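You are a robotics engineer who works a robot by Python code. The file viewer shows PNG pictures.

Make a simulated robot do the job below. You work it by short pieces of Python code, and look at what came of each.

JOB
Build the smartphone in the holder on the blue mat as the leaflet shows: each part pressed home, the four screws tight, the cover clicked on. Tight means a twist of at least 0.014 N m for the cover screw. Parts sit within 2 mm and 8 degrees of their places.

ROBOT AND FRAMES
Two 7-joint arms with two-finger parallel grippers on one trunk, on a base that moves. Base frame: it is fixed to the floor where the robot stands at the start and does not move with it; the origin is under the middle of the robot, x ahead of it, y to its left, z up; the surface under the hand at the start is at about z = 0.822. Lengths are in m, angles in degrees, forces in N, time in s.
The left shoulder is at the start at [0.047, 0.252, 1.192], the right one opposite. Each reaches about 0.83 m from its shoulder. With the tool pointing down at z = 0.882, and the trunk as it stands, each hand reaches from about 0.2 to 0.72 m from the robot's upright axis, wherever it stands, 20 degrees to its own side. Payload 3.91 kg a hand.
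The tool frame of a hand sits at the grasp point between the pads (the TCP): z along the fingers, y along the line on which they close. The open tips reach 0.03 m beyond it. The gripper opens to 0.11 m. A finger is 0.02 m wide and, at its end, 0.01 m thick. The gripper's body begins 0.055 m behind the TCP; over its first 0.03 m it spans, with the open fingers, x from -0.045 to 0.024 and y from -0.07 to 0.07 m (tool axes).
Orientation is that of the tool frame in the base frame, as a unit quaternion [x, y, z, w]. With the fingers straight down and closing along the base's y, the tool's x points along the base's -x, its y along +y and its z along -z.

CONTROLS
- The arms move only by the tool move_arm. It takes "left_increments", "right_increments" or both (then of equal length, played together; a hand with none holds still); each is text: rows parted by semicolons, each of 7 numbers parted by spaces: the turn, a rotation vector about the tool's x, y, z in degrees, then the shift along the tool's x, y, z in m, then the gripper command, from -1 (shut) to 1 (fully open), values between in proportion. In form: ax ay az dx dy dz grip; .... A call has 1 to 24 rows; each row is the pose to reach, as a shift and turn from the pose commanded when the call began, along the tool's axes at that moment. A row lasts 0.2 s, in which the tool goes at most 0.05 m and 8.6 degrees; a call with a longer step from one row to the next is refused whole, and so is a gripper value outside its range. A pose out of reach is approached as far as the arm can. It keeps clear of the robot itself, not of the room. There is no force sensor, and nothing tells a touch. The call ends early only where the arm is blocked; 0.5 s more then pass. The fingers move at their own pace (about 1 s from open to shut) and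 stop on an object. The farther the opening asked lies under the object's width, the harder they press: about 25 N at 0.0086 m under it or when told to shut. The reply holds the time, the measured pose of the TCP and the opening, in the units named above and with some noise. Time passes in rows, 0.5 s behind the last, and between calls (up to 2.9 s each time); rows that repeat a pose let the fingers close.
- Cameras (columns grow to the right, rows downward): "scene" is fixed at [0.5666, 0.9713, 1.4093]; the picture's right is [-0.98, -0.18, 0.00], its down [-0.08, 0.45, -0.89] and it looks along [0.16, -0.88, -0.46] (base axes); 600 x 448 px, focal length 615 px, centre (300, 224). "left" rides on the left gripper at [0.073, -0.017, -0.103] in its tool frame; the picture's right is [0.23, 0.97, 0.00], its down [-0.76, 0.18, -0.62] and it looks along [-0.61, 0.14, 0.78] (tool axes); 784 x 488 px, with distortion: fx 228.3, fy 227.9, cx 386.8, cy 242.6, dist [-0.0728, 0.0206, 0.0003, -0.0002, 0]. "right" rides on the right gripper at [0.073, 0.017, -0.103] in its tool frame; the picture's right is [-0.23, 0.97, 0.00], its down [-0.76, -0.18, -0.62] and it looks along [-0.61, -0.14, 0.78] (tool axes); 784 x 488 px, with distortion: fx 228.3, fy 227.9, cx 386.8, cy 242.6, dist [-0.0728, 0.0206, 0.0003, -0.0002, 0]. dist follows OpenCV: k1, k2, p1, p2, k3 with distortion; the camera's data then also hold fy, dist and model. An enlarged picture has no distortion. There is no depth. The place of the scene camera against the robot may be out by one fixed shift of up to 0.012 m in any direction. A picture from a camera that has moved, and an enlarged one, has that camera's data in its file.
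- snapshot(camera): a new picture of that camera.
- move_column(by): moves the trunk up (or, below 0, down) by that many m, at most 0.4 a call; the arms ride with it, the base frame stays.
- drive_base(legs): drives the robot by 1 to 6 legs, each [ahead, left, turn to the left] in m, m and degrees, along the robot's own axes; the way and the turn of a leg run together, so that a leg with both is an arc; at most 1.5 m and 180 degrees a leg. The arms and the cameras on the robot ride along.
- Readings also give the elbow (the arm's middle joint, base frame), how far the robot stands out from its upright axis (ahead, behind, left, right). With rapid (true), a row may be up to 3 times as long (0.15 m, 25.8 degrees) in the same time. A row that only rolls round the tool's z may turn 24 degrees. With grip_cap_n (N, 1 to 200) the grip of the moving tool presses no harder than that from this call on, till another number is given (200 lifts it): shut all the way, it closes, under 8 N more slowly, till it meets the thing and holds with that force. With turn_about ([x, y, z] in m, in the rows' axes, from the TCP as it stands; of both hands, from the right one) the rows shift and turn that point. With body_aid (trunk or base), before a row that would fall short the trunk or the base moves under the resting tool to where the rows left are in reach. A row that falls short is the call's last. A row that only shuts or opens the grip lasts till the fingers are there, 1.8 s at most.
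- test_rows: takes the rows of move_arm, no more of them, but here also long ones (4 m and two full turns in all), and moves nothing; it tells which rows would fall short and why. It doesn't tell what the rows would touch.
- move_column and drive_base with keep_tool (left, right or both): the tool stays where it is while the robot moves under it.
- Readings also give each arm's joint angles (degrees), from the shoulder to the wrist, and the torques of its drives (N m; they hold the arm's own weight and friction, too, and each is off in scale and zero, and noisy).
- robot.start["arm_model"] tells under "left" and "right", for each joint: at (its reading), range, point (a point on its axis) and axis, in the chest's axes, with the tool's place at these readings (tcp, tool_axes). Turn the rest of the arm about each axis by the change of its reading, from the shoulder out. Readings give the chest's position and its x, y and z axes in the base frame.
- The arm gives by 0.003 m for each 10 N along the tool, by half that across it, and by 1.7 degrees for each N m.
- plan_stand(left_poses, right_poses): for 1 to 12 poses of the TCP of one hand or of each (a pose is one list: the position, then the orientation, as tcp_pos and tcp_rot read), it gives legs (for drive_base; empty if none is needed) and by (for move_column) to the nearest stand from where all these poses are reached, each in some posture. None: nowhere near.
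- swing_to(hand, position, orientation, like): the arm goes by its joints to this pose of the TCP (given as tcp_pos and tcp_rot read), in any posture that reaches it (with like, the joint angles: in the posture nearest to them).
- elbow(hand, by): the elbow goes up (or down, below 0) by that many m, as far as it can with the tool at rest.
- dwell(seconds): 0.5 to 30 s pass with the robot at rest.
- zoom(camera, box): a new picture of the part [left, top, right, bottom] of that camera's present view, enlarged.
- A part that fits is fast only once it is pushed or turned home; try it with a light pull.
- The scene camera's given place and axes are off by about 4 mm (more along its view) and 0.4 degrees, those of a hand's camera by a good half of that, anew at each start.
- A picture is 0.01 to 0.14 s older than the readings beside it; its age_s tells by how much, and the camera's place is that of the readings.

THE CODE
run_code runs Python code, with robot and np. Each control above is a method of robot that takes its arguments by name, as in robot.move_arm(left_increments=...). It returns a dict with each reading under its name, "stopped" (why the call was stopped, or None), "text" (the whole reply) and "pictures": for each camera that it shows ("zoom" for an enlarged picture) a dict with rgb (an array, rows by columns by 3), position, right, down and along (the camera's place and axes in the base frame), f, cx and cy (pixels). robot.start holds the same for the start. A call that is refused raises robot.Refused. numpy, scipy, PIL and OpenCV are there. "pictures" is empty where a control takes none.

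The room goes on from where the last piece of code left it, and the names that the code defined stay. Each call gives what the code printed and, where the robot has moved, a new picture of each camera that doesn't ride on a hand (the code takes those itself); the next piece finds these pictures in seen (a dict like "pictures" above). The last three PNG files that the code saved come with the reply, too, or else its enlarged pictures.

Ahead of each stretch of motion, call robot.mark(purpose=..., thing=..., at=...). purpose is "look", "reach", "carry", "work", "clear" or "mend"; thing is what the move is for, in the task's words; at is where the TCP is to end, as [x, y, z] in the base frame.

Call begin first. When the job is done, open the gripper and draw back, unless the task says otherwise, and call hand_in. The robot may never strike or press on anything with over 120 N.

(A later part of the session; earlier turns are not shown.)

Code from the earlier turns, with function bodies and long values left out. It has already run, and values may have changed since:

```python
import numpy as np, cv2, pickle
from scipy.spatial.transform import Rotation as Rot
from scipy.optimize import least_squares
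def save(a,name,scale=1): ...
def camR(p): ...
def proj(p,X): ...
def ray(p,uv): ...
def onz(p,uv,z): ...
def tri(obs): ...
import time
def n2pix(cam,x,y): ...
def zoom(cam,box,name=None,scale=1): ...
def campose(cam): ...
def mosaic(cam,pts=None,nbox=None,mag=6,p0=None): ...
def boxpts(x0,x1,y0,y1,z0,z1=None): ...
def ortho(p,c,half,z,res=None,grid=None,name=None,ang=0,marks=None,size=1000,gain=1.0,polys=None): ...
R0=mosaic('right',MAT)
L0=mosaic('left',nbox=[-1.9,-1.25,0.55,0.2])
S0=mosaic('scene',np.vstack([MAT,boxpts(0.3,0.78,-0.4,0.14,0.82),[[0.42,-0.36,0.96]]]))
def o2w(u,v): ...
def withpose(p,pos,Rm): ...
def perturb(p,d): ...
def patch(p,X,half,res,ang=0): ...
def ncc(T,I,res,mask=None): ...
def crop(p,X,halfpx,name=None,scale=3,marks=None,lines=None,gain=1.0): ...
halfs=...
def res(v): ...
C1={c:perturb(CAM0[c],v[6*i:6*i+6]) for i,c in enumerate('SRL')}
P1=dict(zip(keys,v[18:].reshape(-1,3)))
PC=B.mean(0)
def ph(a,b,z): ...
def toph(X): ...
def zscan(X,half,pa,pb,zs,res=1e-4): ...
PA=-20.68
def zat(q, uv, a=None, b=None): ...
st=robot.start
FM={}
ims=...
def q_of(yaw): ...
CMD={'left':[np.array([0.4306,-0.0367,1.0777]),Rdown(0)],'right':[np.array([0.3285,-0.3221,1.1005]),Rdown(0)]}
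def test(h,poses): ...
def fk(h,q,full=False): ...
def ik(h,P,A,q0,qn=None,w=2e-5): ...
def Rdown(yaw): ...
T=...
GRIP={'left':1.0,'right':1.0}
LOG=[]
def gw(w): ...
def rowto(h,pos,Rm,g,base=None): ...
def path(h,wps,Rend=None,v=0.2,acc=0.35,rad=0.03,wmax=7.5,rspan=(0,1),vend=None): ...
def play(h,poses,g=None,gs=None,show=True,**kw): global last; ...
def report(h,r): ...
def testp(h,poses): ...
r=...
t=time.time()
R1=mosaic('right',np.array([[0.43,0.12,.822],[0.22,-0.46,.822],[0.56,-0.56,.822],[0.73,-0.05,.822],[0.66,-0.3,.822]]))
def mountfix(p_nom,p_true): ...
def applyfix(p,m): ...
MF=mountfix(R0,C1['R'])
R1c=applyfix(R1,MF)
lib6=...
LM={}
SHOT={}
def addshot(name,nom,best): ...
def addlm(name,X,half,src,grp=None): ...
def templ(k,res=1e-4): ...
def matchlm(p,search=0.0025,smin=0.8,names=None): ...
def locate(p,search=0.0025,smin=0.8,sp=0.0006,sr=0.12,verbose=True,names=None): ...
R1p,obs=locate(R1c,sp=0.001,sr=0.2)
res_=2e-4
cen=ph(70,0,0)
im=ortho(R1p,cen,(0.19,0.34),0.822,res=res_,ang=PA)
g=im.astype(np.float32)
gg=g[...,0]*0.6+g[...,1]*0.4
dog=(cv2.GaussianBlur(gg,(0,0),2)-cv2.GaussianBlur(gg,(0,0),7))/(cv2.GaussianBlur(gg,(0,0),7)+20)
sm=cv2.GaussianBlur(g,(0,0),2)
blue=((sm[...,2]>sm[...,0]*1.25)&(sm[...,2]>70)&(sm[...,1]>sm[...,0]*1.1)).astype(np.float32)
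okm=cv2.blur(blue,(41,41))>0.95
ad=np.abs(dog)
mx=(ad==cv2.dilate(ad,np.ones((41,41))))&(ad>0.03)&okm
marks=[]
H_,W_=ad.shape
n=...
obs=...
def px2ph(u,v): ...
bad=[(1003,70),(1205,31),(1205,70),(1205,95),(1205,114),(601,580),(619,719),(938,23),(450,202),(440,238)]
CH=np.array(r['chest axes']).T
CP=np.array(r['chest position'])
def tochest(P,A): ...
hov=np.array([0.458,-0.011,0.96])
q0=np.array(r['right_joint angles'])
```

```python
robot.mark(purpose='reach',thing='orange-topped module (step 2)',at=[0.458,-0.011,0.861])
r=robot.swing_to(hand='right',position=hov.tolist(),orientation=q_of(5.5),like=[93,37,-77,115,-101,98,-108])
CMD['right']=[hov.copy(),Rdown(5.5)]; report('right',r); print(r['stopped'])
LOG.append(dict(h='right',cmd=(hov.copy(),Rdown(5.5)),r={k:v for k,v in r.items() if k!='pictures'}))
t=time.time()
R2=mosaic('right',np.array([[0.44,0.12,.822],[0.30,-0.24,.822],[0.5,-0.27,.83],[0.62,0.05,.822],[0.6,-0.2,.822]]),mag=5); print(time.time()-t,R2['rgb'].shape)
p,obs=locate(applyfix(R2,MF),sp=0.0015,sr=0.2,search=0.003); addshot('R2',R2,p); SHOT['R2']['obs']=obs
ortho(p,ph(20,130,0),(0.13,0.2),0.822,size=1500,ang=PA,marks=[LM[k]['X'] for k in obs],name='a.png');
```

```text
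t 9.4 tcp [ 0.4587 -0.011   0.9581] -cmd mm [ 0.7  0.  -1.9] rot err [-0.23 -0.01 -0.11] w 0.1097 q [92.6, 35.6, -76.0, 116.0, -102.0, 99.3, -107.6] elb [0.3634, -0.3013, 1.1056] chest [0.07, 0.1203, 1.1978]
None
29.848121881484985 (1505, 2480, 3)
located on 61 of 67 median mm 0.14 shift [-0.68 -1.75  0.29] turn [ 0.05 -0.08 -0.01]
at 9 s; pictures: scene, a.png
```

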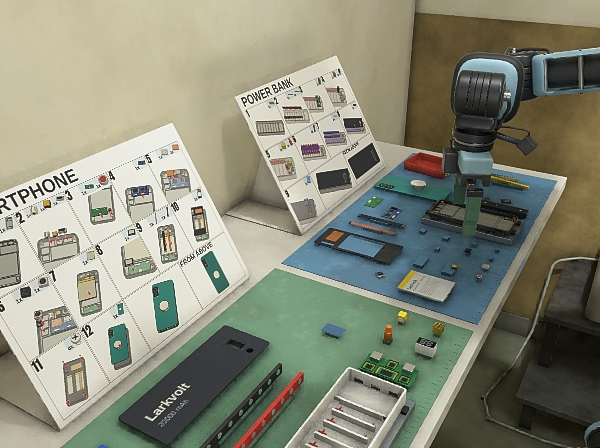

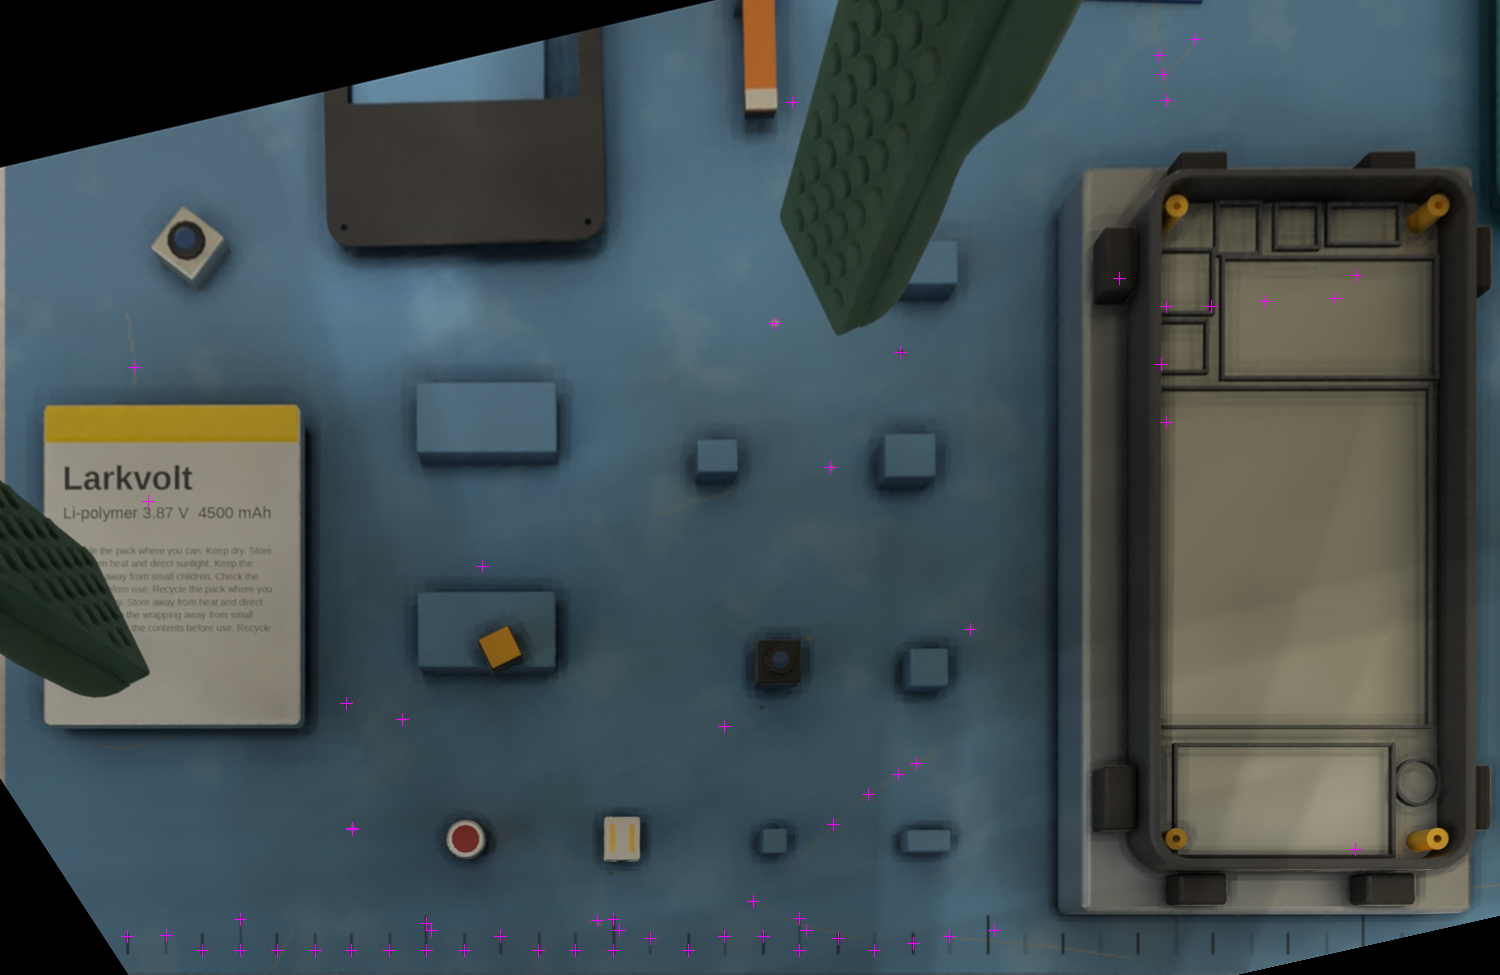

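```python
lib7=r'''
from scipy.sparse import lil_matrix
TN_R=np.linalg.svd(np.array([[-0.228,0.9737,0.0],[-0.7614,-0.1783,-0.6233],[-0.6069,-0.1421,0.782]]).T); TN_R=TN_R[0]@TN_R[2]; TN_P=np.array([0.073,0.017,-0.103])
def mount(d): return TN_P+d[:3], Rot.from_rotvec(d[3:]).as_matrix()@TN_R
def toolof(p,d=None):
    tp,tR=mount(CAL['T'] if d is None else d); Rt=camR(p)@tR.T; return p['position']-Rt@tp,Rt
def camof(pos,Rt,d=None):
    tp,tR=mount(CAL['T'] if d is None else d); return pos+Rt@tp,Rt@tR
def fixnom(p):
    pos,Rt=toolof(p,CAL['Tn']); return withpose(p,*camof(pos,Rt))
def ba(verbose=True,use=None):
    sn=[s for s in SHOT if use is None or s in use]; ln=[k for k in LM if sum(k in SHOT[s]['obs'] for s in sn)>=1]
    li={k:i for i,k in enumerate(ln)}; grps=sorted({LM[k]['grp'] for k in ln if LM[k]['grp']})
    gi=np.array([grps.index(LM[k]['grp']) if LM[k]['grp'] else -1 for k in ln])
    X0=np.array([LM[k]['X'] for k in ln]); ns=len(sn); o1=6*ns; o2=o1+13; o3=o2+len(grps)
    v0=np.r_[np.zeros(o1),CAL['T'],CAL['Tn'],CAL['a'],[X0[gi==i,2].mean() for i in range(len(grps))],X0.ravel()]
    ob=[(np.array([li[k] for k in SHOT[s]['obs'] if k in li]),np.array([u for k,u in SHOT[s]['obs'].items() if k in li])) for s in sn]
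    def f(v,sp=False):
        X=v[o3:].reshape(-1,3); T=v[o1:o1+6]; Tn=v[o1+6:o1+12]; a=v[o1+12]; r=[]; dep=[]
        for i,s in enumerate(sn):
            sh=SHOT[s]; p=perturb(sh['p'],v[6*i:6*i+6]); idx,U=ob[i]; me=list(range(6*i,6*i+6))
            dist=np.linalg.norm(X0[idx]-sh['p']['position'],axis=1); sg=np.hypot(0.35,0.00008*p['f']/dist)[:,None]
            e=((proj(p,X[idx])-U)/sg); n2=(e**2).sum(1,keepdims=True); e=e*np.sqrt(np.log1p(n2/4+1e-12)*4/(n2+4e-12)); r.append(e.ravel())
            if sp: dep+=[me+[o3+3*j,o3+3*j+1,o3+3*j+2] for j in idx for _ in(0,1)]
            nom=sh['nom']
            if nom['cam']=='right':
                pos,Rt=toolof(p,T); pn,Rn=toolof(nom,Tn)
                r+=[(pos-pn)/0.0005,Rot.from_matrix(Rt@Rn.T).as_rotvec(degrees=True)/0.08]
                if sp: dep+=[me+list(range(o1,o1+12))]*6
                if 'tcp' in sh:
                    r+=[(pos-sh['tcp'][0])/0.0005,Rot.from_matrix(Rt@sh['tcp'][1].T).as_rotvec(degrees=True)/0.1]
                    if sp: dep+=[me+list(range(o1,o1+12))]*6
            else:
                k=3 if nom['cam']=='scene' else 1
                r+=[(p['position']-nom['position'])/(0.0025*k),Rot.from_matrix(camR(p)@camR(nom).T).as_rotvec(degrees=True)/(0.25 if k==1 else 0.4)]
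                if sp: dep+=[me]*6
        tp,tR=mount(T)
        for (sx,y),n in FING:
            c=(np.array([sx*a,y,0.03])-tp)@tR; r.append((c[:2]/c[2]-n)/0.0005)
            if sp: dep+=[list(range(o1,o1+13))]*2
        r+=[Tn[:3]/0.0003,Tn[3:]/0.004,(T-Tn)[:3]/0.0025,(T-Tn)[3:]/0.0045]
        if sp: dep+=[list(range(o1,o1+12))]*12
        m=gi>=0; r.append((X[m,2]-v[o2+gi[m]])/3e-5); r.append((X[~m,2]-X0[~m,2])/0.003)
        if sp: dep+=[[o3+3*j+2,o2+gi[j]] for j in np.nonzero(m)[0]]+[[o3+3*j+2] for j in np.nonzero(~m)[0]]
        r=np.concatenate(r)
        return (r,dep) if sp else r
    r0,dep=f(v0,True); S=lil_matrix((len(r0),len(v0)),dtype=int)
    for i,d in enumerate(dep): S[i,d]=1
    from scipy.optimize._numdiff import approx_derivative, group_columns
    G=group_columns(S); v=v0.copy()
    for it in range(12):
        J=approx_derivative(f,v,method='3-point',abs_step=1e-7,sparsity=(S,G)); r=f(v)
        H=(J.T@J).toarray(); dv=-np.linalg.solve(H+np.eye(len(v))*1e2,J.T@r); v+=dv
        if np.abs(dv).max()<3e-6: break
    sd=np.sqrt(np.diag(np.linalg.inv(H)))
    for i,s in enumerate(sn): SHOT[s]['p']=perturb(SHOT[s]['p'],v[6*i:6*i+6])
    for k,x in zip(ln,v[o3:].reshape(-1,3)): LM[k]['X']=x
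    CAL.update(T=v[o1:o1+6],Tn=v[o1+6:o1+12],a=v[o1+12],z=dict(zip(grps,v[o2:o3])))
    if verbose:
        print('it',it,'chi',(f(v)**2).mean(),'T mm',CAL['T'][:3]*1000,np.degrees(CAL['T'][3:]),'sd',sd[o1:o1+3]*1000,np.degrees(sd[o1+3:o1+6]),'a',CAL['a'],CAL['z'])
        print('Tn',CAL['Tn'][:3]*1000,np.degrees(CAL['Tn'][3:]))
def setphone():
    global PC,PA,ZM
    B=np.array([LM[k]['X'] for k in('bTL','bTR','bBL','bBR')]); PC=B.mean(0)
    d=(B[0]+B[1]-B[2]-B[3]); d2=(B[0]+B[2]-B[1]-B[3]); a1=np.degrees(np.arctan2(d[1],d[0])); a2=np.degrees(np.arctan2(d2[1],d2[0]))-90
    PA=0.85*a1+0.15*a2; ZM=CAL['z']['mat']; print('phone',PC,a1,a2,np.linalg.norm(d)/2,np.linalg.norm(d2)/2,'mat z',ZM)
def ph(a,b,z):
    "phone coordinates in mm (a up, b left), z in mm over the mat"
    c,s=np.cos(np.radians(PA)),np.sin(np.radians(PA))
    return np.array([PC[0]+(c*a-s*b)/1000,PC[1]+(s*a+c*b)/1000,ZM+z/1000])
def toph(X):
    c,s=np.cos(np.radians(PA)),np.sin(np.radians(PA)); dx,dy=X[0]-PC[0],X[1]-PC[1]
    return np.array([c*dx+s*dy,-s*dx+c*dy,X[2]-ZM])*1000
def rd(r,h='right'): return np.array(r[h+'_tcp_pos']),Rot.from_quat(r[h+'_tcp_rot']).as_matrix()
'''
open('lib7.py','w').write(lib7); exec(lib7)
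CAL=dict(T=np.zeros(6),Tn=np.zeros(6),a=0.0095)
FING=[]
for s,sx,uv in ((-1,1,(336.3,166)),(-1,-1,(595,641)),(1,1,(307,145.4)),(1,-1,(305,727))):
    q=FM['right',s,'c']; FING.append(((sx,s*0.1097/2),np.array([(uv[0]-q['cx'])/q['f'],(uv[1]-q['cy'])/q['f']])))
SHOT['R0']['tcp']=rd(st); SHOT['R1']['tcp']=(np.array([0.37,-0.2017,1.0987]),Rot.from_quat([0,1,0,.001]).as_matrix()); SHOT['R2']['tcp']=rd(r)
t=time.time(); ba(); print(time.time()-t); setphone()
for s in ('R0','R1','R2'):
    pos,Rt=toolof(SHOT[s]['p']); print(s,pos,(pos-SHOT[s]['tcp'][0])*1000,Rot.from_matrix(Rt@SHOT[s]['tcp'][1].T).as_rotvec(degrees=True),(pos-toolof(SHOT[s]['nom'],CAL['Tn'])[0])*1000)
print({k:toph(LM[k]['X']).round(2).tolist() for k in('s1','s2','s3','s4','conn','bat','knob','lens')})
```

```text
<string>:55: RuntimeWarning: invalid value encountered in sqrt
it 5 chi 6.633126197541437 T mm [-1.2806 -0.3404  4.3645] [0.0426 0.2041 0.0729] sd [0.142  0.1805 0.1178] [0.0537 0.0569 0.045 ] a 0.009367867692378377 {'boss': np.float64(0.8404736191820806), 'mat': np.float64(0.8179953905197487), 'ped': np.float64(0.8287264040162968), 'rib': np.float64(0.835435420861315), 'screw': np.float64(0.830901539438839)}
Tn [-0.1511 -0.1945 -0.2898] [ 0.0025  0.0493 -0.0524]
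1.691206455230713
phone [ 0.419  -0.2026  0.8405] -20.75432481455612 -20.56316627174256 0.15315898968691022 0.06336816732191636 mat z 0.8179953905197487
R0 [ 0.3289 -0.3223  1.0997] [ 0.9272  0.0329 -0.4953] [-0.0006  0.0414  0.0365] [-0.0724  0.1885 -0.9039]
R1 [ 0.3699 -0.2025  1.0994] [-0.0834 -0.8264  0.6942] [0.0483 0.0339 0.0132] [-0.4633  0.5425  0.1975]
R2 [ 0.4583 -0.0107  0.9594] [-0.4408  0.271   1.2805] [ 0.04    0.0207 -0.1012] [ 0.1793 -0.1804 -0.2848]
{'s1': [-0.05, -94.99, 12.91], 's2': [-24.9, -95.33, 12.91], 's3': [-50.2, -95.12, 12.91], 's4': [-75.35, -95.14, 12.91], 'conn': [153.08, 26.3, 1.75], 'bat': [16.44, 291.71, 11.03], 'knob': [158.13, -100.32, 21.82], 'lens': [215.84, -73.0, 9.8]}
at 9 s; pictures: none, as the robot has not moved
```

```python
for s,sh in SHOT.items():
    ks=[k for k in sh['obs'] if k in LM]; e=np.array([np.linalg.norm(proj(sh['p'],LM[k]['X'])-sh['obs'][k]) for k in ks])
    print(s,len(ks),'median px',np.median(e).round(2),'>1.5:',[(k,round(x,1)) for k,x in zip(ks,e) if x>1.5], (sh['p']['position']-sh['nom']['position'])*1000, Rot.from_matrix(camR(sh['p'])@camR(sh['nom']).T).as_rotvec(degrees=True))
tp,tR=mount(CAL['T'])
for (sx,y),n in FING:
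    c=(np.array([sx*CAL['a'],y,0.03])-tp)@tR; print(sx,y,(c[:2]/c[2]-n)*c[2]*1000)
print([ (k,toph(LM[k]['X']).round(2)) for k in LM if k.startswith('ped')])
def ruler(p,b0,b1,a=-102):
    bs=np.arange(b0,b1,0.05); P=np.array([[ph(a+da,b,0) for b in bs] for da in (-1,-.5,0,.5,1)]); uv=proj(p,P).astype(np.float32)
    g=cv2.remap(p['rgb'].astype(np.float32).mean(2),uv[...,0],uv[...,1],cv2.INTER_LINEAR).mean(0)
    from scipy.ndimage import gaussian_filter1d as G1; from scipy.signal import find_peaks
    d=G1(g,30)-G1(g,4); i,_=find_peaks(d,height=1.5,distance=150); b=bs[i]; n=np.round((b-b[0])/10.02); k=np.polyfit(n,b,1); return k,len(b),np.std(b-np.polyval(k,n))
print(ruler(SHOT['R1']['p'],-280,290),ruler(SHOT['R2']['p'],-40,290))
```

```text
S0 93 median px 0.17 >1.5: [] [5.4816 6.5441 5.5266] [ 0.4013 -0.0449 -0.207 ]
R0 114 median px 0.17 >1.5: [] [ 1.1047  0.1914 -5.5517] [-0.1305  0.1799 -0.1152]
L0 77 median px 0.15 >1.5: [('m43', np.float64(1.6)), ('rib6', np.float64(2.9))] [-1.7759 -1.4295 -1.145 ] [ 0.2207 -0.2575  0.1145]
R1 141 median px 0.15 >1.5: [] [ 0.6546  0.3336 -4.4574] [ 0.0173  0.1401 -0.154 ]
R2 66 median px 0.15 >1.5: [] [ 1.2278 -0.2224 -5.0043] [-0.0523  0.0994 -0.1401]
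1 -0.05485 [0.081  0.0503]
-1 -0.05485 [-0.0642 -0.0235]
1 0.05485 [ 0.0061 -0.0673]
-1 0.05485 [-0.0325  0.0423]
[('ped0', array([72.24, 83.89, 10.73])), ('ped1', array([23.49, 88.98, 10.73])), ('ped2', array([-31.12,  83.53,  10.73])), ('ped3', array([-75.59,  83.93,  10.73])), ('ped4', array([-75.58, 122.97,  10.73]))]
(array([  10.0273, -273.9636]), 57, np.float64(0.2858741670360921)) (array([ 10.022 , -33.2289]), 33, np.float64(0.17281806120893592))
at 9 s; pictures: none, as the robot has not moved
```

```python
for k in [k for k in LM if k.startswith('ped')]:
    del LM[k]
    for s in SHOT.values(): s['obs'].pop(k,None)
SCALE=('r-250','r250',np.linalg.norm(LM['r-250']['X']-LM['r250']['X'])/1.0024)
lib7=lib7.replace("        r=np.concatenate(r)\n","        i1,i2=li[SCALE[0]],li[SCALE[1]]; r.append([(np.linalg.norm(X[i1]-X[i2])-SCALE[2])/0.0002])\n        if sp: dep+=[[o3+3*j+c for j in(i1,i2) for c in range(3)]]\n        r=np.concatenate(r)\n").replace("'chi',(f(v)**2).mean()","'chi',(r**2).mean()")
open('lib7.py','w').write(lib7); exec(lib7)
ba(); setphone()
lib8=r'''
from scipy.ndimage import gaussian_filter1d as G1
def rectpts(c,yaw,la,lb):
    ca,sa=np.cos(np.radians(yaw)),np.sin(np.radians(yaw))
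    return np.array([[c[0]+ca*a-sa*b,c[1]+sa*a+ca*b,c[2]] for a,b in ((la/2,lb/2),(la/2,-lb/2),(-la/2,-lb/2),(-la/2,lb/2))])
def edgefit(p,c,yaw,la,lb,win=0.0006,sides='TBLR',mode='edge',frac=0.8,fix=False,it=2,chan=None):
    """fits a level rectangle at height c[2]; mode 'edge' or 'line' (dark rib). la along yaw, lb across; metres"""
    img=p['rgb'].astype(np.float32)
    if chan is not None: img=(img@np.array(chan,np.float32))[...,None].repeat(3,2)
    x=np.array([c[0],c[1],np.radians(yaw),la,lb])
    for _ in range(it):
        u=np.array([np.cos(x[2]),np.sin(x[2])]); w=np.array([-u[1],u[0]]); pts=[]
        for sd,n,t,h,l in (('T',u,w,x[3],x[4]),('B',-u,w,x[3],x[4]),('L',w,u,x[4],x[3]),('R',-w,u,x[4],x[3])):
            if sd not in sides: continue
            for s in np.linspace(-frac/2,frac/2,7)*l:
                ds=np.arange(-win-4e-4,win+4e-4,2e-5); ts=np.linspace(-1,1,7)*l*frac/14
                P=x[:2]+n*(h/2+ds[None,:,None])+t*(s+ts[:,None,None]); uv=proj(p,np.concatenate([P,np.full(P.shape[:2]+(1,),c[2])],-1)).astype(np.float32)
                g=cv2.remap(img,uv[...,0],uv[...,1],cv2.INTER_LINEAR).mean(0)
                sc=np.linalg.norm(G1(g,4,axis=0,order=1),axis=1) if mode=='edge' else -G1(g.mean(1),16)
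                sc[:20]=-1e9; sc[-20:]=-1e9; i=sc.argmax()
                if 20<i<len(ds)-21: pts.append((sd,x[:2]+n*(h/2+ds[i])+t*s))
        def f(y):
            u=np.array([np.cos(y[2]),np.sin(y[2])]); w=np.array([-u[1],u[0]])
            r=[{'T':(q-y[:2])@u-y[3]/2,'B':-(q-y[:2])@u-y[3]/2,'L':(q-y[:2])@w-y[4]/2,'R':-(q-y[:2])@w-y[4]/2}[sd]/5e-5 for sd,q in pts]
            return np.r_[r,(y[3:]-[la,lb])/(1e-6 if fix else 2e-3),(y[:2]-c[:2])/5e-3]
        x=least_squares(f,x,loss='soft_l1',x_scale=[1e-4,1e-4,1e-2,1e-4,1e-4]).x
    return np.array([x[0],x[1],c[2]]),np.degrees(x[2]),x[3],x[4],np.median(np.abs(f(x)))*0.05
def showfit(p,fit,half=None,size=400,gain=1.2,extra=None):
    c,yaw,la,lb=fit[:4]; return ortho(p,c,half or max(la,lb)*0.8,c[2],size=size,ang=PA,polys=[rectpts(c,yaw,la,lb)]+(extra or []),gain=gain)
def pf(name,fit): print(name,'ph',toph(fit[0]).round(2),'yaw-PA %.2f'%(fit[1]-PA),'size %.2f x %.2f'%(fit[2]*1e3,fit[3]*1e3),'res %.3f'%fit[4])
'''
open('lib8.py','w').write(lib8); exec(lib8)
zr=(CAL['z']['rib']-ZM)*1000; print('rib z',zr,'boss',(CAL['z']['boss']-ZM)*1000)
POCK=dict(jack=(74.7,13.5,12.7,10.5),sensor=(75,-0.9,10.6,10.4),ear=(75.5,-17.4,9.8,17.6),main=(52.5,-8.65,29.4,51.7),camS=(61.6,27.5,15.5,15.4),camB=(45.8,27.4,12.5,12.4),bat=(-5.5,0.2,82.4,66.8),green=(-64.7,3,27,53))
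ims=[]
for k,(a,b,la,lb) in POCK.items():
    for s in ('R1','L0','R2'):
        sd='TBLR'
        if s=='R2' and k in('camS','camB','bat'): sd='TBR'
        f_=edgefit(SHOT[s]['p'],ph(a,b,zr),PA,la/1e3,lb/1e3,mode='line',sides=sd); pf(k+' '+s,f_)
        if s=='R1': ims.append(showfit(SHOT[s]['p'],f_,size=350))
save(np.vstack([np.hstack(ims[:4]),np.hstack(ims[4:])]),'a.png')
ims=[]
for s in ('R2','R1','L0','S0'):
    f_=edgefit(SHOT[s]['p'],np.array([0.4635,-0.0097,ZM+0.0118]),5.5,.008,.008,win=0.001,chan=[1,0.3,-1.3]); pf('sensor '+s,f_); print(f_[0]); ims.append(showfit(SHOT[s]['p'],f_,size=350,half=.008))
save(np.hstack(ims),'b.png')
```

```text
Traceback (most recent call last):
  File "code26", line 5, in <module>
    SCALE=('r-250','r250',np.linalg.norm(LM['r-250']['X']-LM['r250']['X'])/1.0024)
                                         ~~^^^^^^^^^
KeyError: 'r-250'
at 9 s; pictures: none, as the robot has not moved
```

```python
rl=sorted([(toph(LM[k]['X'])[1],k) for k in LM if toph(LM[k]['X'])[0]<-95 and sum(k in s['obs'] for s in SHOT.values())>=3]); print(rl[0],rl[-1])
SCALE=(rl[0][1],rl[-1][1],np.linalg.norm(LM[rl[0][1]]['X']-LM[rl[-1][1]]['X'])/1.0024)
lib7=lib7.replace("        r=np.concatenate(r)\n","        i1,i2=li[SCALE[0]],li[SCALE[1]]; r.append([(np.linalg.norm(X[i1]-X[i2])-SCALE[2])/0.0002])\n        if sp: dep+=[[o3+3*j+c for j in(i1,i2) for c in range(3)]]\n        r=np.concatenate(r)\n").replace("'chi',(f(v)**2).mean()","'chi',(r**2).mean()")
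open('lib7.py','w').write(lib7); exec(lib7)
ba(); setphone()
lib8=r'''
from scipy.ndimage import gaussian_filter1d as G1
def rectpts(c,yaw,la,lb):
    ca,sa=np.cos(np.radians(yaw)),np.sin(np.radians(yaw))
    return np.array([[c[0]+ca*a-sa*b,c[1]+sa*a+ca*b,c[2]] for a,b in ((la/2,lb/2),(la/2,-lb/2),(-la/2,-lb/2),(-la/2,lb/2))])
def edgefit(p,c,yaw,la,lb,win=0.0006,sides='TBLR',mode='edge',frac=0.8,fix=False,it=2,chan=None):
    """fits a level rectangle at height c[2]; mode 'edge' or 'line' (dark rib). la along yaw, lb across; metres"""
    img=p['rgb'].astype(np.float32)
    if chan is not None: img=(img@np.array(chan,np.float32))[...,None].repeat(3,2)
    x=np.array([c[0],c[1],np.radians(yaw),la,lb])
    for _ in range(it):
        u=np.array([np.cos(x[2]),np.sin(x[2])]); w=np.array([-u[1],u[0]]); pts=[]
        for sd,n,t,h,l in (('T',u,w,x[3],x[4]),('B',-u,w,x[3],x[4]),('L',w,u,x[4],x[3]),('R',-w,u,x[4],x[3])):
            if sd not in sides: continue
            for s in np.linspace(-frac/2,frac/2,7)*l:
                ds=np.arange(-win-4e-4,win+4e-4,2e-5); ts=np.linspace(-1,1,7)*l*frac/14
                P=x[:2]+n*(h/2+ds[None,:,None])+t*(s+ts[:,None,None]); uv=proj(p,np.concatenate([P,np.full(P.shape[:2]+(1,),c[2])],-1)).astype(np.float32)
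                g=cv2.remap(img,uv[...,0],uv[...,1],cv2.INTER_LINEAR).mean(0)
                sc=np.linalg.norm(G1(g,4,axis=0,order=1),axis=1) if mode=='edge' else -G1(g.mean(1),16)
                sc[:20]=-1e9; sc[-20:]=-1e9; i=sc.argmax()
                if 20<i<len(ds)-21: pts.append((sd,x[:2]+n*(h/2+ds[i])+t*s))
        def f(y):
            u=np.array([np.cos(y[2]),np.sin(y[2])]); w=np.array([-u[1],u[0]])
            r=[{'T':(q-y[:2])@u-y[3]/2,'B':-(q-y[:2])@u-y[3]/2,'L':(q-y[:2])@w-y[4]/2,'R':-(q-y[:2])@w-y[4]/2}[sd]/5e-5 for sd,q in pts]
            return np.r_[r,(y[3:]-[la,lb])/(1e-6 if fix else 2e-3),(y[:2]-c[:2])/5e-3]
        x=least_squares(f,x,loss='soft_l1',x_scale=[1e-4,1e-4,1e-2,1e-4,1e-4]).x
    return np.array([x[0],x[1],c[2]]),np.degrees(x[2]),x[3],x[4],np.median(np.abs(f(x)))*0.05
def showfit(p,fit,half=None,size=400,gain=1.2,extra=None):
    c,yaw,la,lb=fit[:4]; return ortho(p,c,half or max(la,lb)*0.8,c[2],size=size,ang=PA,polys=[rectpts(c,yaw,la,lb)]+(extra or []),gain=gain)
def pf(name,fit): print(name,'ph',toph(fit[0]).round(2),'yaw-PA %.2f'%(fit[1]-PA),'size %.2f x %.2f'%(fit[2]*1e3,fit[3]*1e3),'res %.3f'%fit[4])
'''
open('lib8.py','w').write(lib8); exec(lib8)
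zr=(CAL['z']['rib']-ZM)*1000; print('rib z',zr,'boss',(CAL['z']['boss']-ZM)*1000)
POCK=dict(jack=(74.7,13.5,12.7,10.5),sensor=(75,-0.9,10.6,10.4),ear=(75.5,-17.4,9.8,17.6),main=(52.5,-8.65,29.4,51.7),camS=(61.6,27.5,15.5,15.4),camB=(45.8,27.4,12.5,12.4),bat=(-5.5,0.2,82.4,66.8),green=(-64.7,3,27,53))
ims=[]
for k,(a,b,la,lb) in POCK.items():
    for s in ('R1','L0','R2'):
        sd='TBLR'
        if s=='R2' and k in('camS','camB','bat'): sd='TBR'
        f_=edgefit(SHOT[s]['p'],ph(a,b,zr),PA,la/1e3,lb/1e3,mode='line',sides=sd); pf(k+' '+s,f_)
        if s=='R1': ims.append(showfit(SHOT[s]['p'],f_,size=350))
save(np.vstack([np.hstack(ims[:4]),np.hstack(ims[4:])]),'a.png')
ims=[]
for s in ('R2','R1','L0','S0'):
    f_=edgefit(SHOT[s]['p'],np.array([0.4635,-0.0097,ZM+0.0118]),5.5,.008,.008,win=0.001,chan=[1,0.3,-1.3]); pf('sensor '+s,f_); print(f_[0]); ims.append(showfit(SHOT[s]['p'],f_,size=350,half=.008))
save(np.hstack(ims),'b.png')
```

```text
(np.float64(-233.49761876713217), 'm59') (np.float64(297.62571485684936), 'm65')
it 2 chi 0.19723791936575952 T mm [-1.2836 -0.3269  4.3854] [0.0467 0.2019 0.0754] sd [0.1419 0.1805 0.1177] [0.0537 0.0569 0.045 ] a 0.009366907713257707 {'boss': np.float64(0.8409851890960496), 'mat': np.float64(0.8185524820157213), 'rib': np.float64(0.835955978205753), 'screw': np.float64(0.8314400434135945)}
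Tn [-0.1549 -0.1975 -0.3473] [ 0.0054  0.0446 -0.0515]
phone [ 0.4188 -0.2025  0.841 ] -20.75550130273146 -20.564159367257716 0.15284302962764298 0.0632382125631088 mat z 0.8185524820157213
rib z 17.403496190031674 boss 22.432707080328296
jack R1 ph [74.54 13.52 17.4 ] yaw-PA -0.15 size 12.71 x 10.62 res 0.006
jack L0 ph [74.53 13.59 17.4 ] yaw-PA 0.10 size 12.62 x 10.59 res 0.007
jack R2 ph [74.46 13.6  17.4 ] yaw-PA 0.22 size 12.70 x 10.61 res 0.012
sensor R1 ph [74.98 -0.96 17.4 ] yaw-PA 0.20 size 10.60 x 10.51 res 0.015
sensor L0 ph [75.03 -0.87 17.4 ] yaw-PA 0.00 size 10.64 x 10.60 res 0.019
sensor R2 ph [75.   -0.88 17.4 ] yaw-PA 0.29 size 10.55 x 10.57 res 0.016
ear R1 ph [ 75.58 -17.43  17.4 ] yaw-PA 0.10 size 9.79 x 17.61 res 0.018
ear L0 ph [ 75.52 -17.39  17.4 ] yaw-PA -0.04 size 9.64 x 17.64 res 0.016
ear R2 ph [ 75.51 -17.39  17.4 ] yaw-PA 0.27 size 9.55 x 17.66 res 0.019
main R1 ph [52.52 -8.53 17.4 ] yaw-PA -0.03 size 29.56 x 51.71 res 0.007
main L0 ph [52.51 -8.48 17.4 ] yaw-PA -0.04 size 29.59 x 51.71 res 0.003
main R2 ph [52.5  -8.46 17.4 ] yaw-PA -0.05 size 29.67 x 51.72 res 0.002
camS R1 ph [61.49 27.69 17.4 ] yaw-PA -0.08 size 15.63 x 15.93 res 0.016
camS L0 ph [61.56 27.4  17.4 ] yaw-PA -0.20 size 15.65 x 15.27 res 0.019
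camS R2 ph [61.53 27.51 17.4 ] yaw-PA -0.25 size 15.68 x 15.40 res 0.008
camB R1 ph [45.54 27.64 17.4 ] yaw-PA 0.08 size 12.58 x 12.77 res 0.007
camB L0 ph [45.58 27.59 17.4 ] yaw-PA -0.04 size 12.58 x 12.72 res 0.014
camB R2 ph [45.51 27.5  17.4 ] yaw-PA 0.16 size 12.62 x 12.39 res 0.011
bat R1 ph [-5.84  0.63 17.4 ] yaw-PA -0.03 size 82.37 x 66.83 res 0.006
bat L0 ph [-5.84  0.09 17.4 ] yaw-PA -0.07 size 82.37 x 67.76 res 0.011
bat R2 ph [-5.9  -0.19 17.4 ] yaw-PA -0.08 size 82.37 x 66.83 res 0.006
green R1 ph [-64.78   2.63  17.4 ] yaw-PA 41.23 size 26.98 x 52.94 res 0.001
green L0 ph [-64.7   3.   17.4] yaw-PA 0.00 size 27.00 x 53.00 res 0.000
green R2 ph [-64.26   2.56  17.4 ] yaw-PA 0.07 size 27.03 x 52.97 res 0.006
sensor R2 ph [-26.36 196.2   11.8 ] yaw-PA 25.82 size 8.15 x 8.19 res 0.005
[ 0.4636 -0.0097  0.8304]
sensor R1 ph [-26.27 196.16  11.8 ] yaw-PA 25.68 size 8.17 x 8.19 res 0.013
[ 0.4636 -0.0098  0.8304]
sensor L0 ph [-26.29 196.18  11.8 ] yaw-PA 25.67 size 8.18 x 8.28 res 0.012
[ 0.4636 -0.0097  0.8304]
sensor S0 ph [-26.37 196.4   11.8 ] yaw-PA 25.75 size 8.12 x 8.07 res 0.048
[ 0.4636 -0.0095  0.8304]
at 9 s; pictures: a.png, b.png
```

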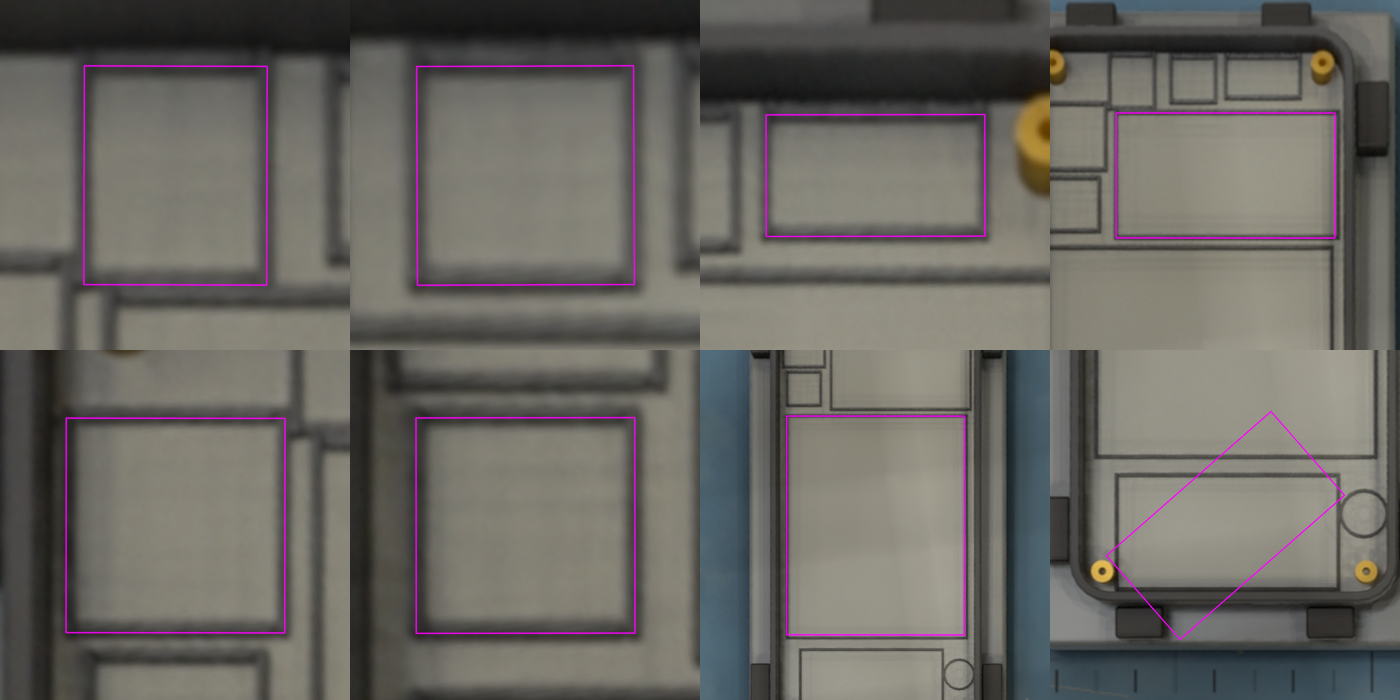

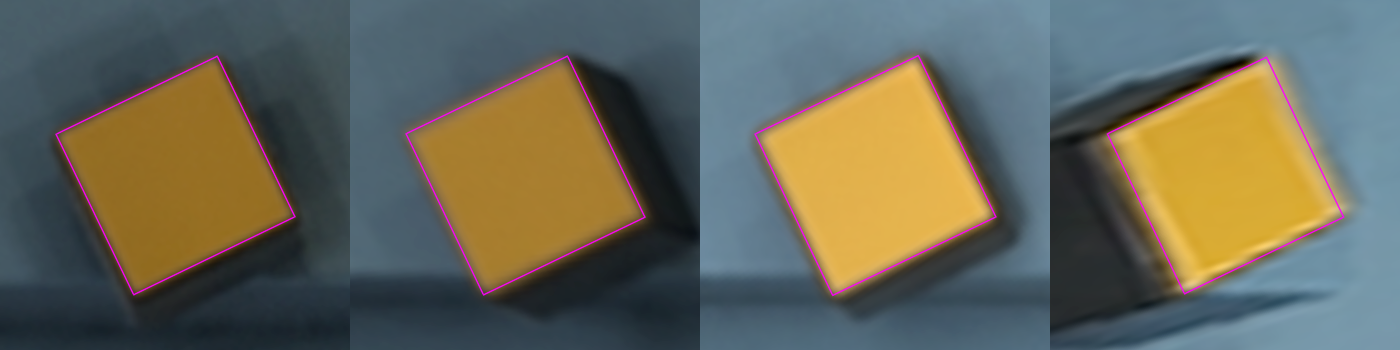

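```python
lib9=r'''
BIAS=[np.zeros(3),np.eye(3)]
NS=[3]
def look(nbox=(-0.9,-0.95,0.95,0.15),mag=5,keep=True,verbose=True,setbias=True,search=0.002):
    global V,ACT
    nom=mosaic('right',nbox=list(nbox),mag=mag)
    V,obs=locate(fixnom(nom),verbose=verbose,search=search)
    ACT=toolof(V)
    if setbias: BIAS[0]=ACT[0]-CMD['right'][0]; BIAS[1]=ACT[1]@CMD['right'][1].T
    if keep and len(obs)>=8:
        n='R%d'%NS[0]; NS[0]+=1; addshot(n,nom,V); SHOT[n]['obs']=obs; V['name']=n
    if verbose: where()
    return V
def tip(pose=None):
    p,Rm=pose or ACT; return p+Rm[:,2]*0.03
def yawof(Rm): return np.degrees(np.arctan2(-Rm[1,0],-Rm[0,0]))
def where():
    e=Rot.from_matrix(ACT[1]@Rdown(yawof(ACT[1])).T).as_rotvec(degrees=True)
    print(V.get('name'),'tip',toph(tip()).round(2),'yaw-PA %.2f'%(yawof(ACT[1])-PA),'tilt',e[:2].round(2),'act-cmd mm',((ACT[0]-CMD['right'][0])*1000).round(2))
def cmdfor(tippos,Rm):
    return np.asarray(tippos)-Rm[:,2]*0.03-BIAS[0],BIAS[1].T@Rm
def gotip(wps,Rm=None,w=None,gspan=(0,1),run=True,**kw):
    """moves the middle of the fingertips through wps (world), ending at orientation Rm and opening w"""
    if Rm is None: Rm=BIAS[1]@CMD['right'][1]
    if np.isscalar(Rm): Rm=Rdown(Rm)
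    pk={k:kw.pop(k) for k in list(kw) if k in('v','acc','rad','wmax','rspan')}
    ps=path('right',[cmdfor(x,Rm)[0] for x in wps],cmdfor(wps[-1],Rm)[1],**pk)
    g0=GRIP['right']; g1=g0 if w is None else gw(w); n=len(ps)
    gs=[g1 if (i+1)/n>=gspan[0] else g0 for i in range(n)]
    if not run: return ps,gs
    t_=testp('right',ps)
    if 'every row' not in t_: print(t_); raise RuntimeError('not in reach')
    return play('right',ps,gs=gs,**kw)
def grip(w,**kw): return play('right',[tuple(CMD['right'])],g=-1.0 if w is None else gw(w),**kw)
def tipview(name=None,half=(170,150),scale=3,off=(0,0,0),lines=None,gain=1.3):
    return crop(V,tip()+np.array(off),half,name,scale=scale,lines=lines,gain=gain)
def sceneview(X,name=None,half=(14,10.5),scale=1.5,lines=None,gain=1.4,marks=None):
    S=SHOT['S0']; u,v=proj(dict(S['p'],f=615.4,cx=300,cy=224),X)
    p=zoom('scene',[u-50,v-37.33,u+50,v+37.33]); p=withpose(p,S['p']['position'],camR(S['p']))
    return crop(p,X,(int(half[0]*6),int(half[1]*6)),name,scale=scale*4,lines=lines,gain=gain,marks=marks)
def closed(f): return list(f)+[f[0]]
def mark(purpose,thing,tippos): robot.mark(purpose=purpose,thing=thing,at=(np.asarray(tippos)+[0,0,0.03]).round(4).tolist())
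def dirv(yaw): return np.array([np.cos(np.radians(yaw)),np.sin(np.radians(yaw)),0])
UP=np.array([0,0,1.0])
'''
open('lib9.py','w').write(lib9); exec(lib9)
for s in ('R2','R1','L0','S0'):
    for z in (7.0,):
        pf('ped '+s,edgefit(SHOT[s]['p'],ph(-20.3,199,z),PA,.0195,.0355,win=0.0012,sides='TLR'))
V=SHOT['R2']['p']; ACT=toolof(V); BIAS[0]=ACT[0]-CMD['right'][0]; BIAS[1]=ACT[1]@CMD['right'][1].T; where()
c=ph(-26.32,196.18,11.85); y=PA+25.75
g=c-dirv(y)*0.005-UP*0.0022
mark('reach','orange-topped module (step 2)',g)
gotip([g+UP*0.02,g+UP*0.0008],y,w=0.018,v=0.12,acc=0.2)
look(); tipview('a.png'); sceneview(c,'b.png');
```

```text
ped R2 ph [-20.2  200.03   7.  ] yaw-PA 0.16 size 19.51 x 35.72 res 0.011
ped R1 ph [-20.1  200.05   7.  ] yaw-PA 0.42 size 19.52 x 35.37 res 0.023
ped L0 ph [-20.1  200.06   7.  ] yaw-PA 0.15 size 19.52 x 35.50 res 0.010
ped S0 ph [-20.28 200.43   7.  ] yaw-PA -0.09 size 19.50 x 35.39 res 0.011
None tip [-30.94 192.91 110.89] yaw-PA 26.01 tilt [-0.19  0.02] act-cmd mm [ 0.12 -0.06 -0.55]
t 11.3 tcp [ 0.4587 -0.0091  0.8598] -cmd mm [0.2 1.  0.2] rot err [0.03 0.14 0.04] w 0.0176 q [83.7, 35.1, -82.3, 110.6, -113.3, 89.7, -111.3] elb [0.3489, -0.2993, 1.0617] chest [0.07, 0.1203, 1.1978]
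located on 37 of 38 median mm 0.03 shift [ 0.24 -0.53 -0.17] turn [-0.02  0.05 -0.03]
R3 tip [-30.52 194.64  11.01] yaw-PA 26.03 tilt [0.27 0.14] act-cmd mm [0.69 0.29 0.01]
at 11 s; pictures: scene, a.png, b.png
```

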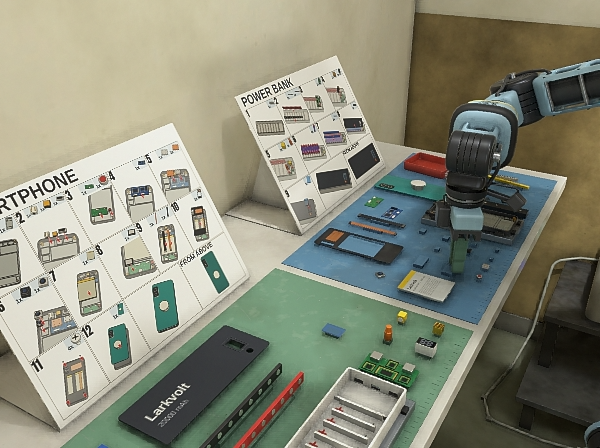

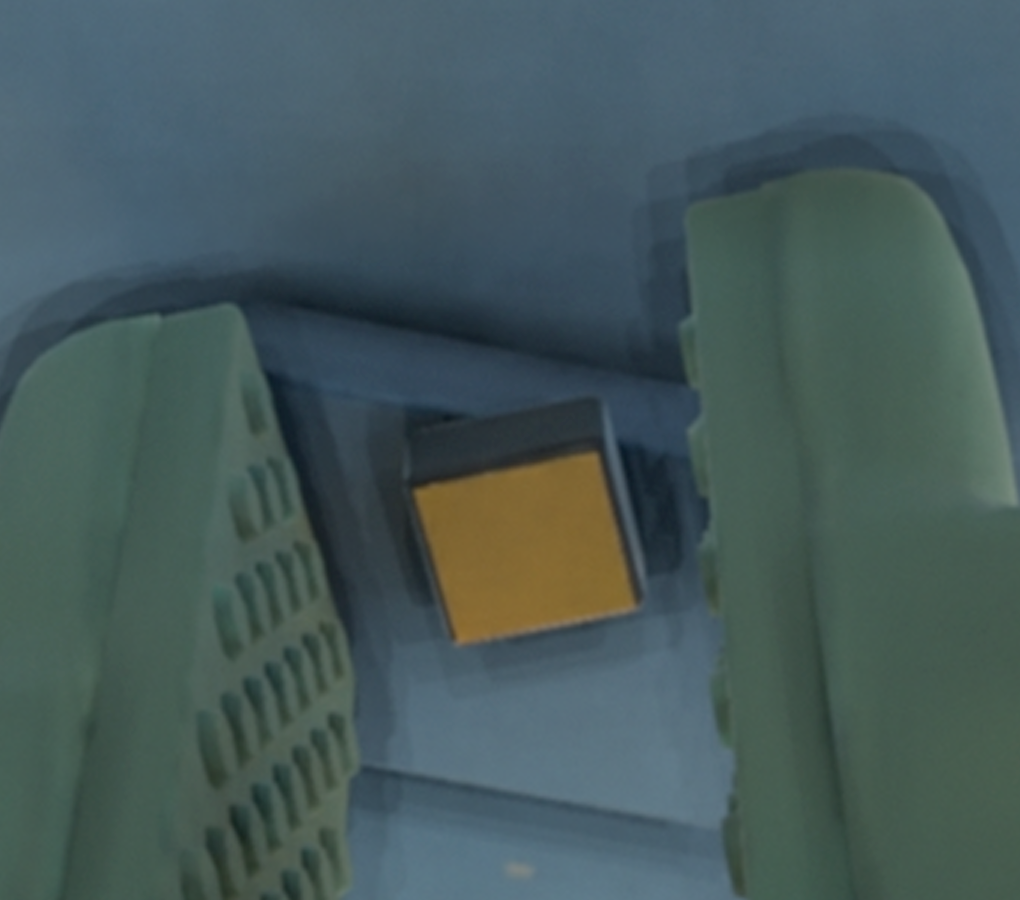

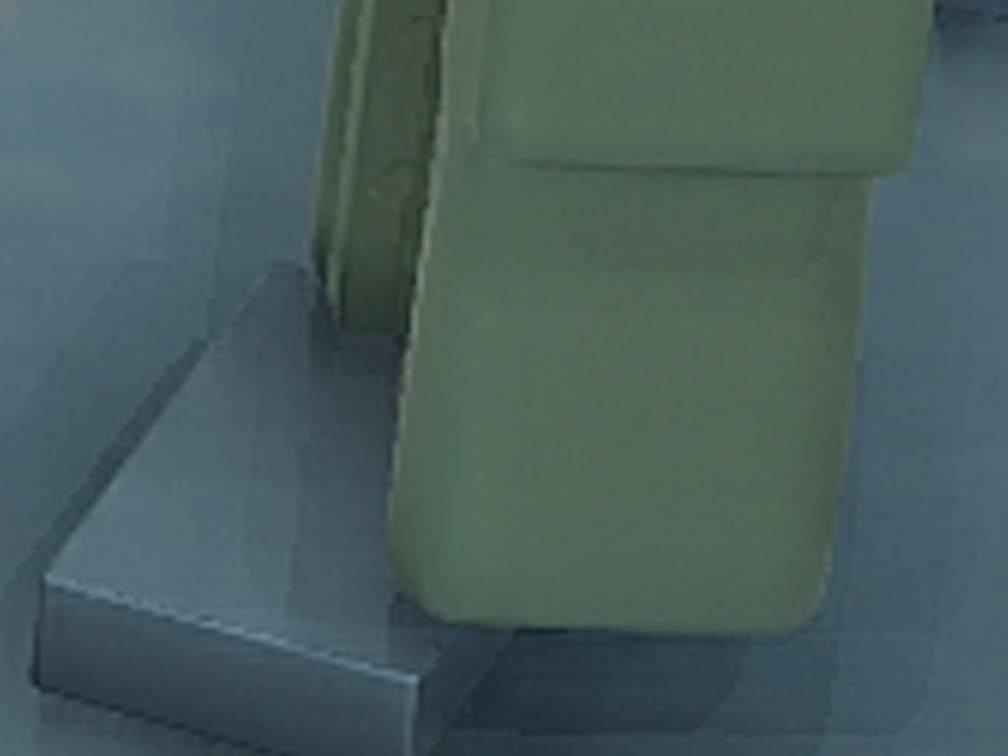

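```python
def toolw(x,y,z,pose=None):
    p,Rm=pose or ACT; return p+Rm@np.array([x,y,z])/1000
def intool(X,pose=None):
    p,Rm=pose or ACT; return Rm.T@(np.asarray(X)-p)*1000
def fingerlines(w):
    return [[toolw(9.4,s*(w/2+4),30),toolw(9.4,s*w/2,30),toolw(-9.4,s*w/2,30)] for s in(-1,1)]
f_=edgefit(V,c,y,.0082,.0082,chan=[1,0.3,-1.3]); pf('orange',f_)
f2=edgefit(V,c-UP*0.0002,y,.0086,.0086,win=0.0003,sides='LR'); pf('body',f2)
tipview('a.png',lines=fingerlines(17.6)+[closed(rectpts(*f_[:4])),closed(rectpts(f_[0]-UP*0.0048,f_[1],.0088,.0088))])
print(intool(f_[0]))
g=f_[0]-dirv(y)*0.005-UP*0.0024
gotip([g],y,v=0.02,acc=0.05)
grip(None,grip_cap_n=12)
look(); f_=edgefit(V,c,y,.0082,.0082,chan=[1,0.3,-1.3],sides='TBR',fix=True); pf('orange',f_); print(intool(f_[0]))
tipview('b.png',lines=fingerlines(last['right_width']*1000)+[closed(rectpts(*f_[:4]))]);
```

```text
orange ph [-26.35 196.2   11.85] yaw-PA 25.91 size 8.11 x 8.09 res 0.003
body ph [-26.33 196.2   11.65] yaw-PA 26.10 size 8.60 x 8.08 res 0.006
[-4.4286 -0.4233 29.1502]
t 12.0 tcp [ 0.4596 -0.0113  0.8587] -cmd mm [ 1.7 -0.9  0.7] rot err [-0.03  0.03 -0.14] w 0.0175 q [83.7, 35.1, -82.5, 110.6, -113.7, 90.0, -110.6] elb [0.3482, -0.2998, 1.0603] chest [0.07, 0.1204, 1.1979]
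t 13.0 tcp [ 0.4591 -0.0111  0.8587] -cmd mm [ 1.2 -0.7  0.7] rot err [-0.02 -0.08 -0.14] w 0.0083 q [83.6, 35.1, -82.5, 110.7, -113.9, 89.8, -110.6] elb [0.3483, -0.2991, 1.0619] chest [0.0699, 0.1203, 1.1978]
located on 35 of 35 median mm 0.03 shift [ 0.26  1.12 -1.08] turn [-0.09 -0.02  0.03]
R4 tip [-30.49 193.9    9.71] yaw-PA 25.56 tilt [-0.05 -0.22] act-cmd mm [0.88 0.07 0.27]
orange ph [-26.45 195.55  11.85] yaw-PA 25.45 size 8.20 x 8.20 res 0.044
[-4.3623 -0.2592 27.8779]
at 13 s; pictures: scene, a.png, b.png
```

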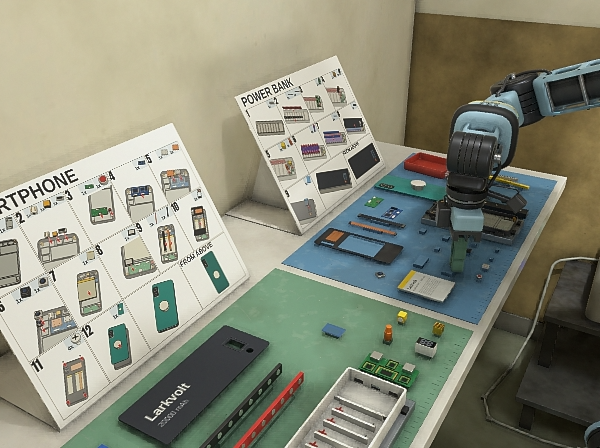

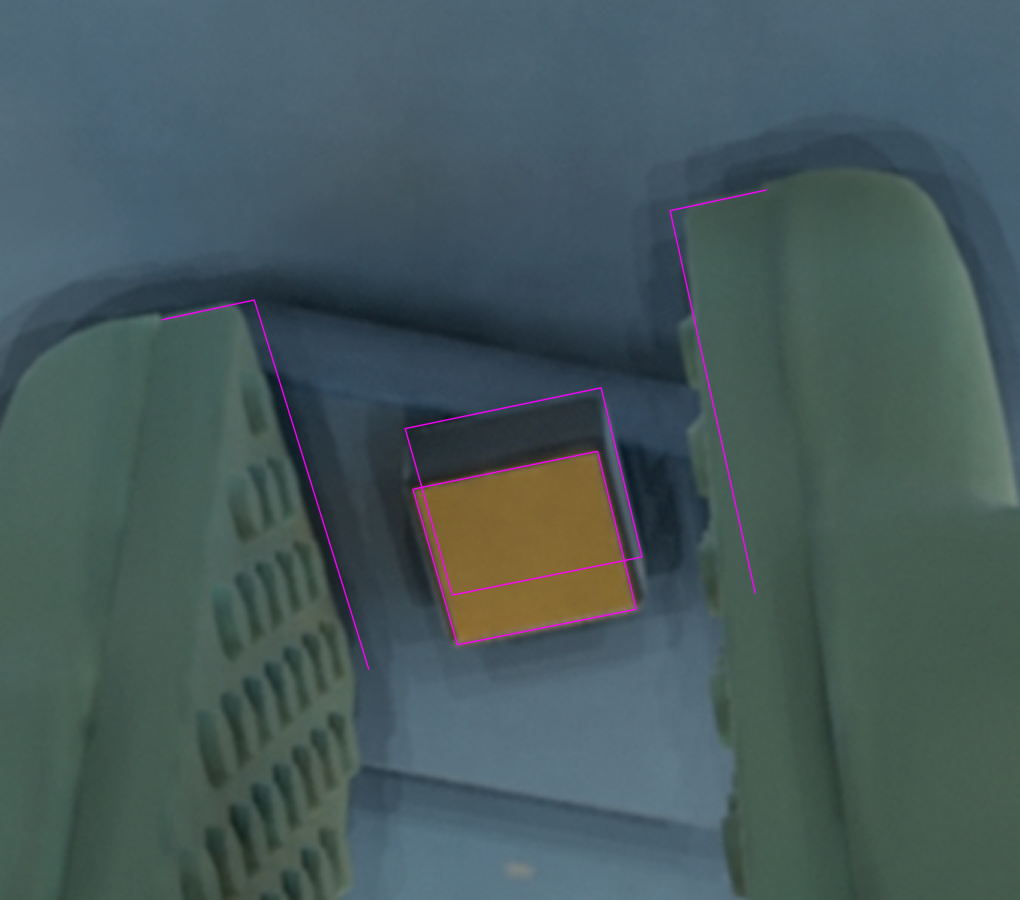

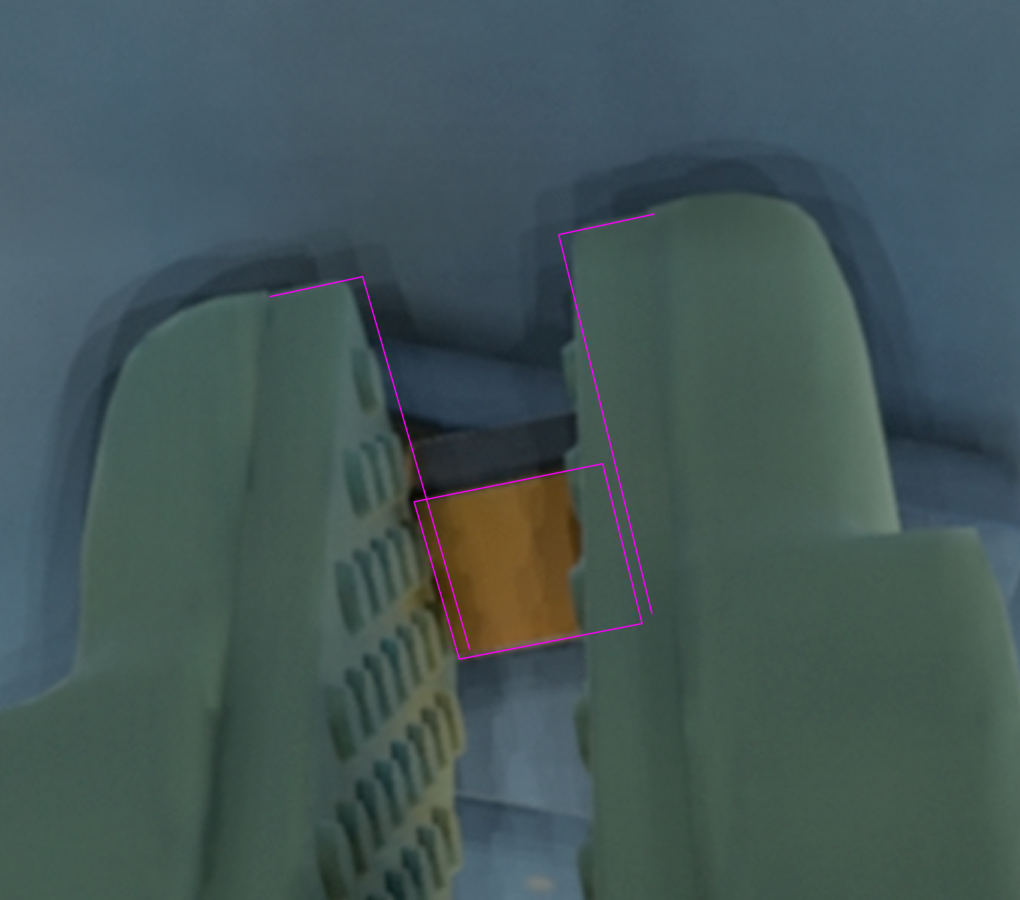

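```python
Vs=V; ACTs=ACT
V3=SHOT['R3']['p']; ACT=toolof(V3); V=V3; q3=tipview(); V=Vs; ACT=ACTs
def nrm(q,uv): return np.array([(uv[0]-q['cx'])/q['f'],(uv[1]-q['cy'])/q['f']])
big=cv2.resize(q3['vis'][150:750,150:800],None,fx=2,fy=2,interpolation=cv2.INTER_CUBIC); save(big,'a.png')
w=last['right_width']*1000
def fbox(s,w,dz=0): 
    return [toolw(9.4,s*(w/2+.6),30+dz),toolw(-9.4,s*(w/2+.6),30+dz),toolw(-9.4,s*(w/2+8),30+dz),toolw(9.4,s*(w/2+8),30+dz),toolw(9.4,s*(w/2+.6),30+dz)]
qs=sceneview(tip(),'b.png',lines=[fbox(1,w),fbox(-1,w)],scale=2)
```

```text
at 13 s; pictures: a.png, b.png
```

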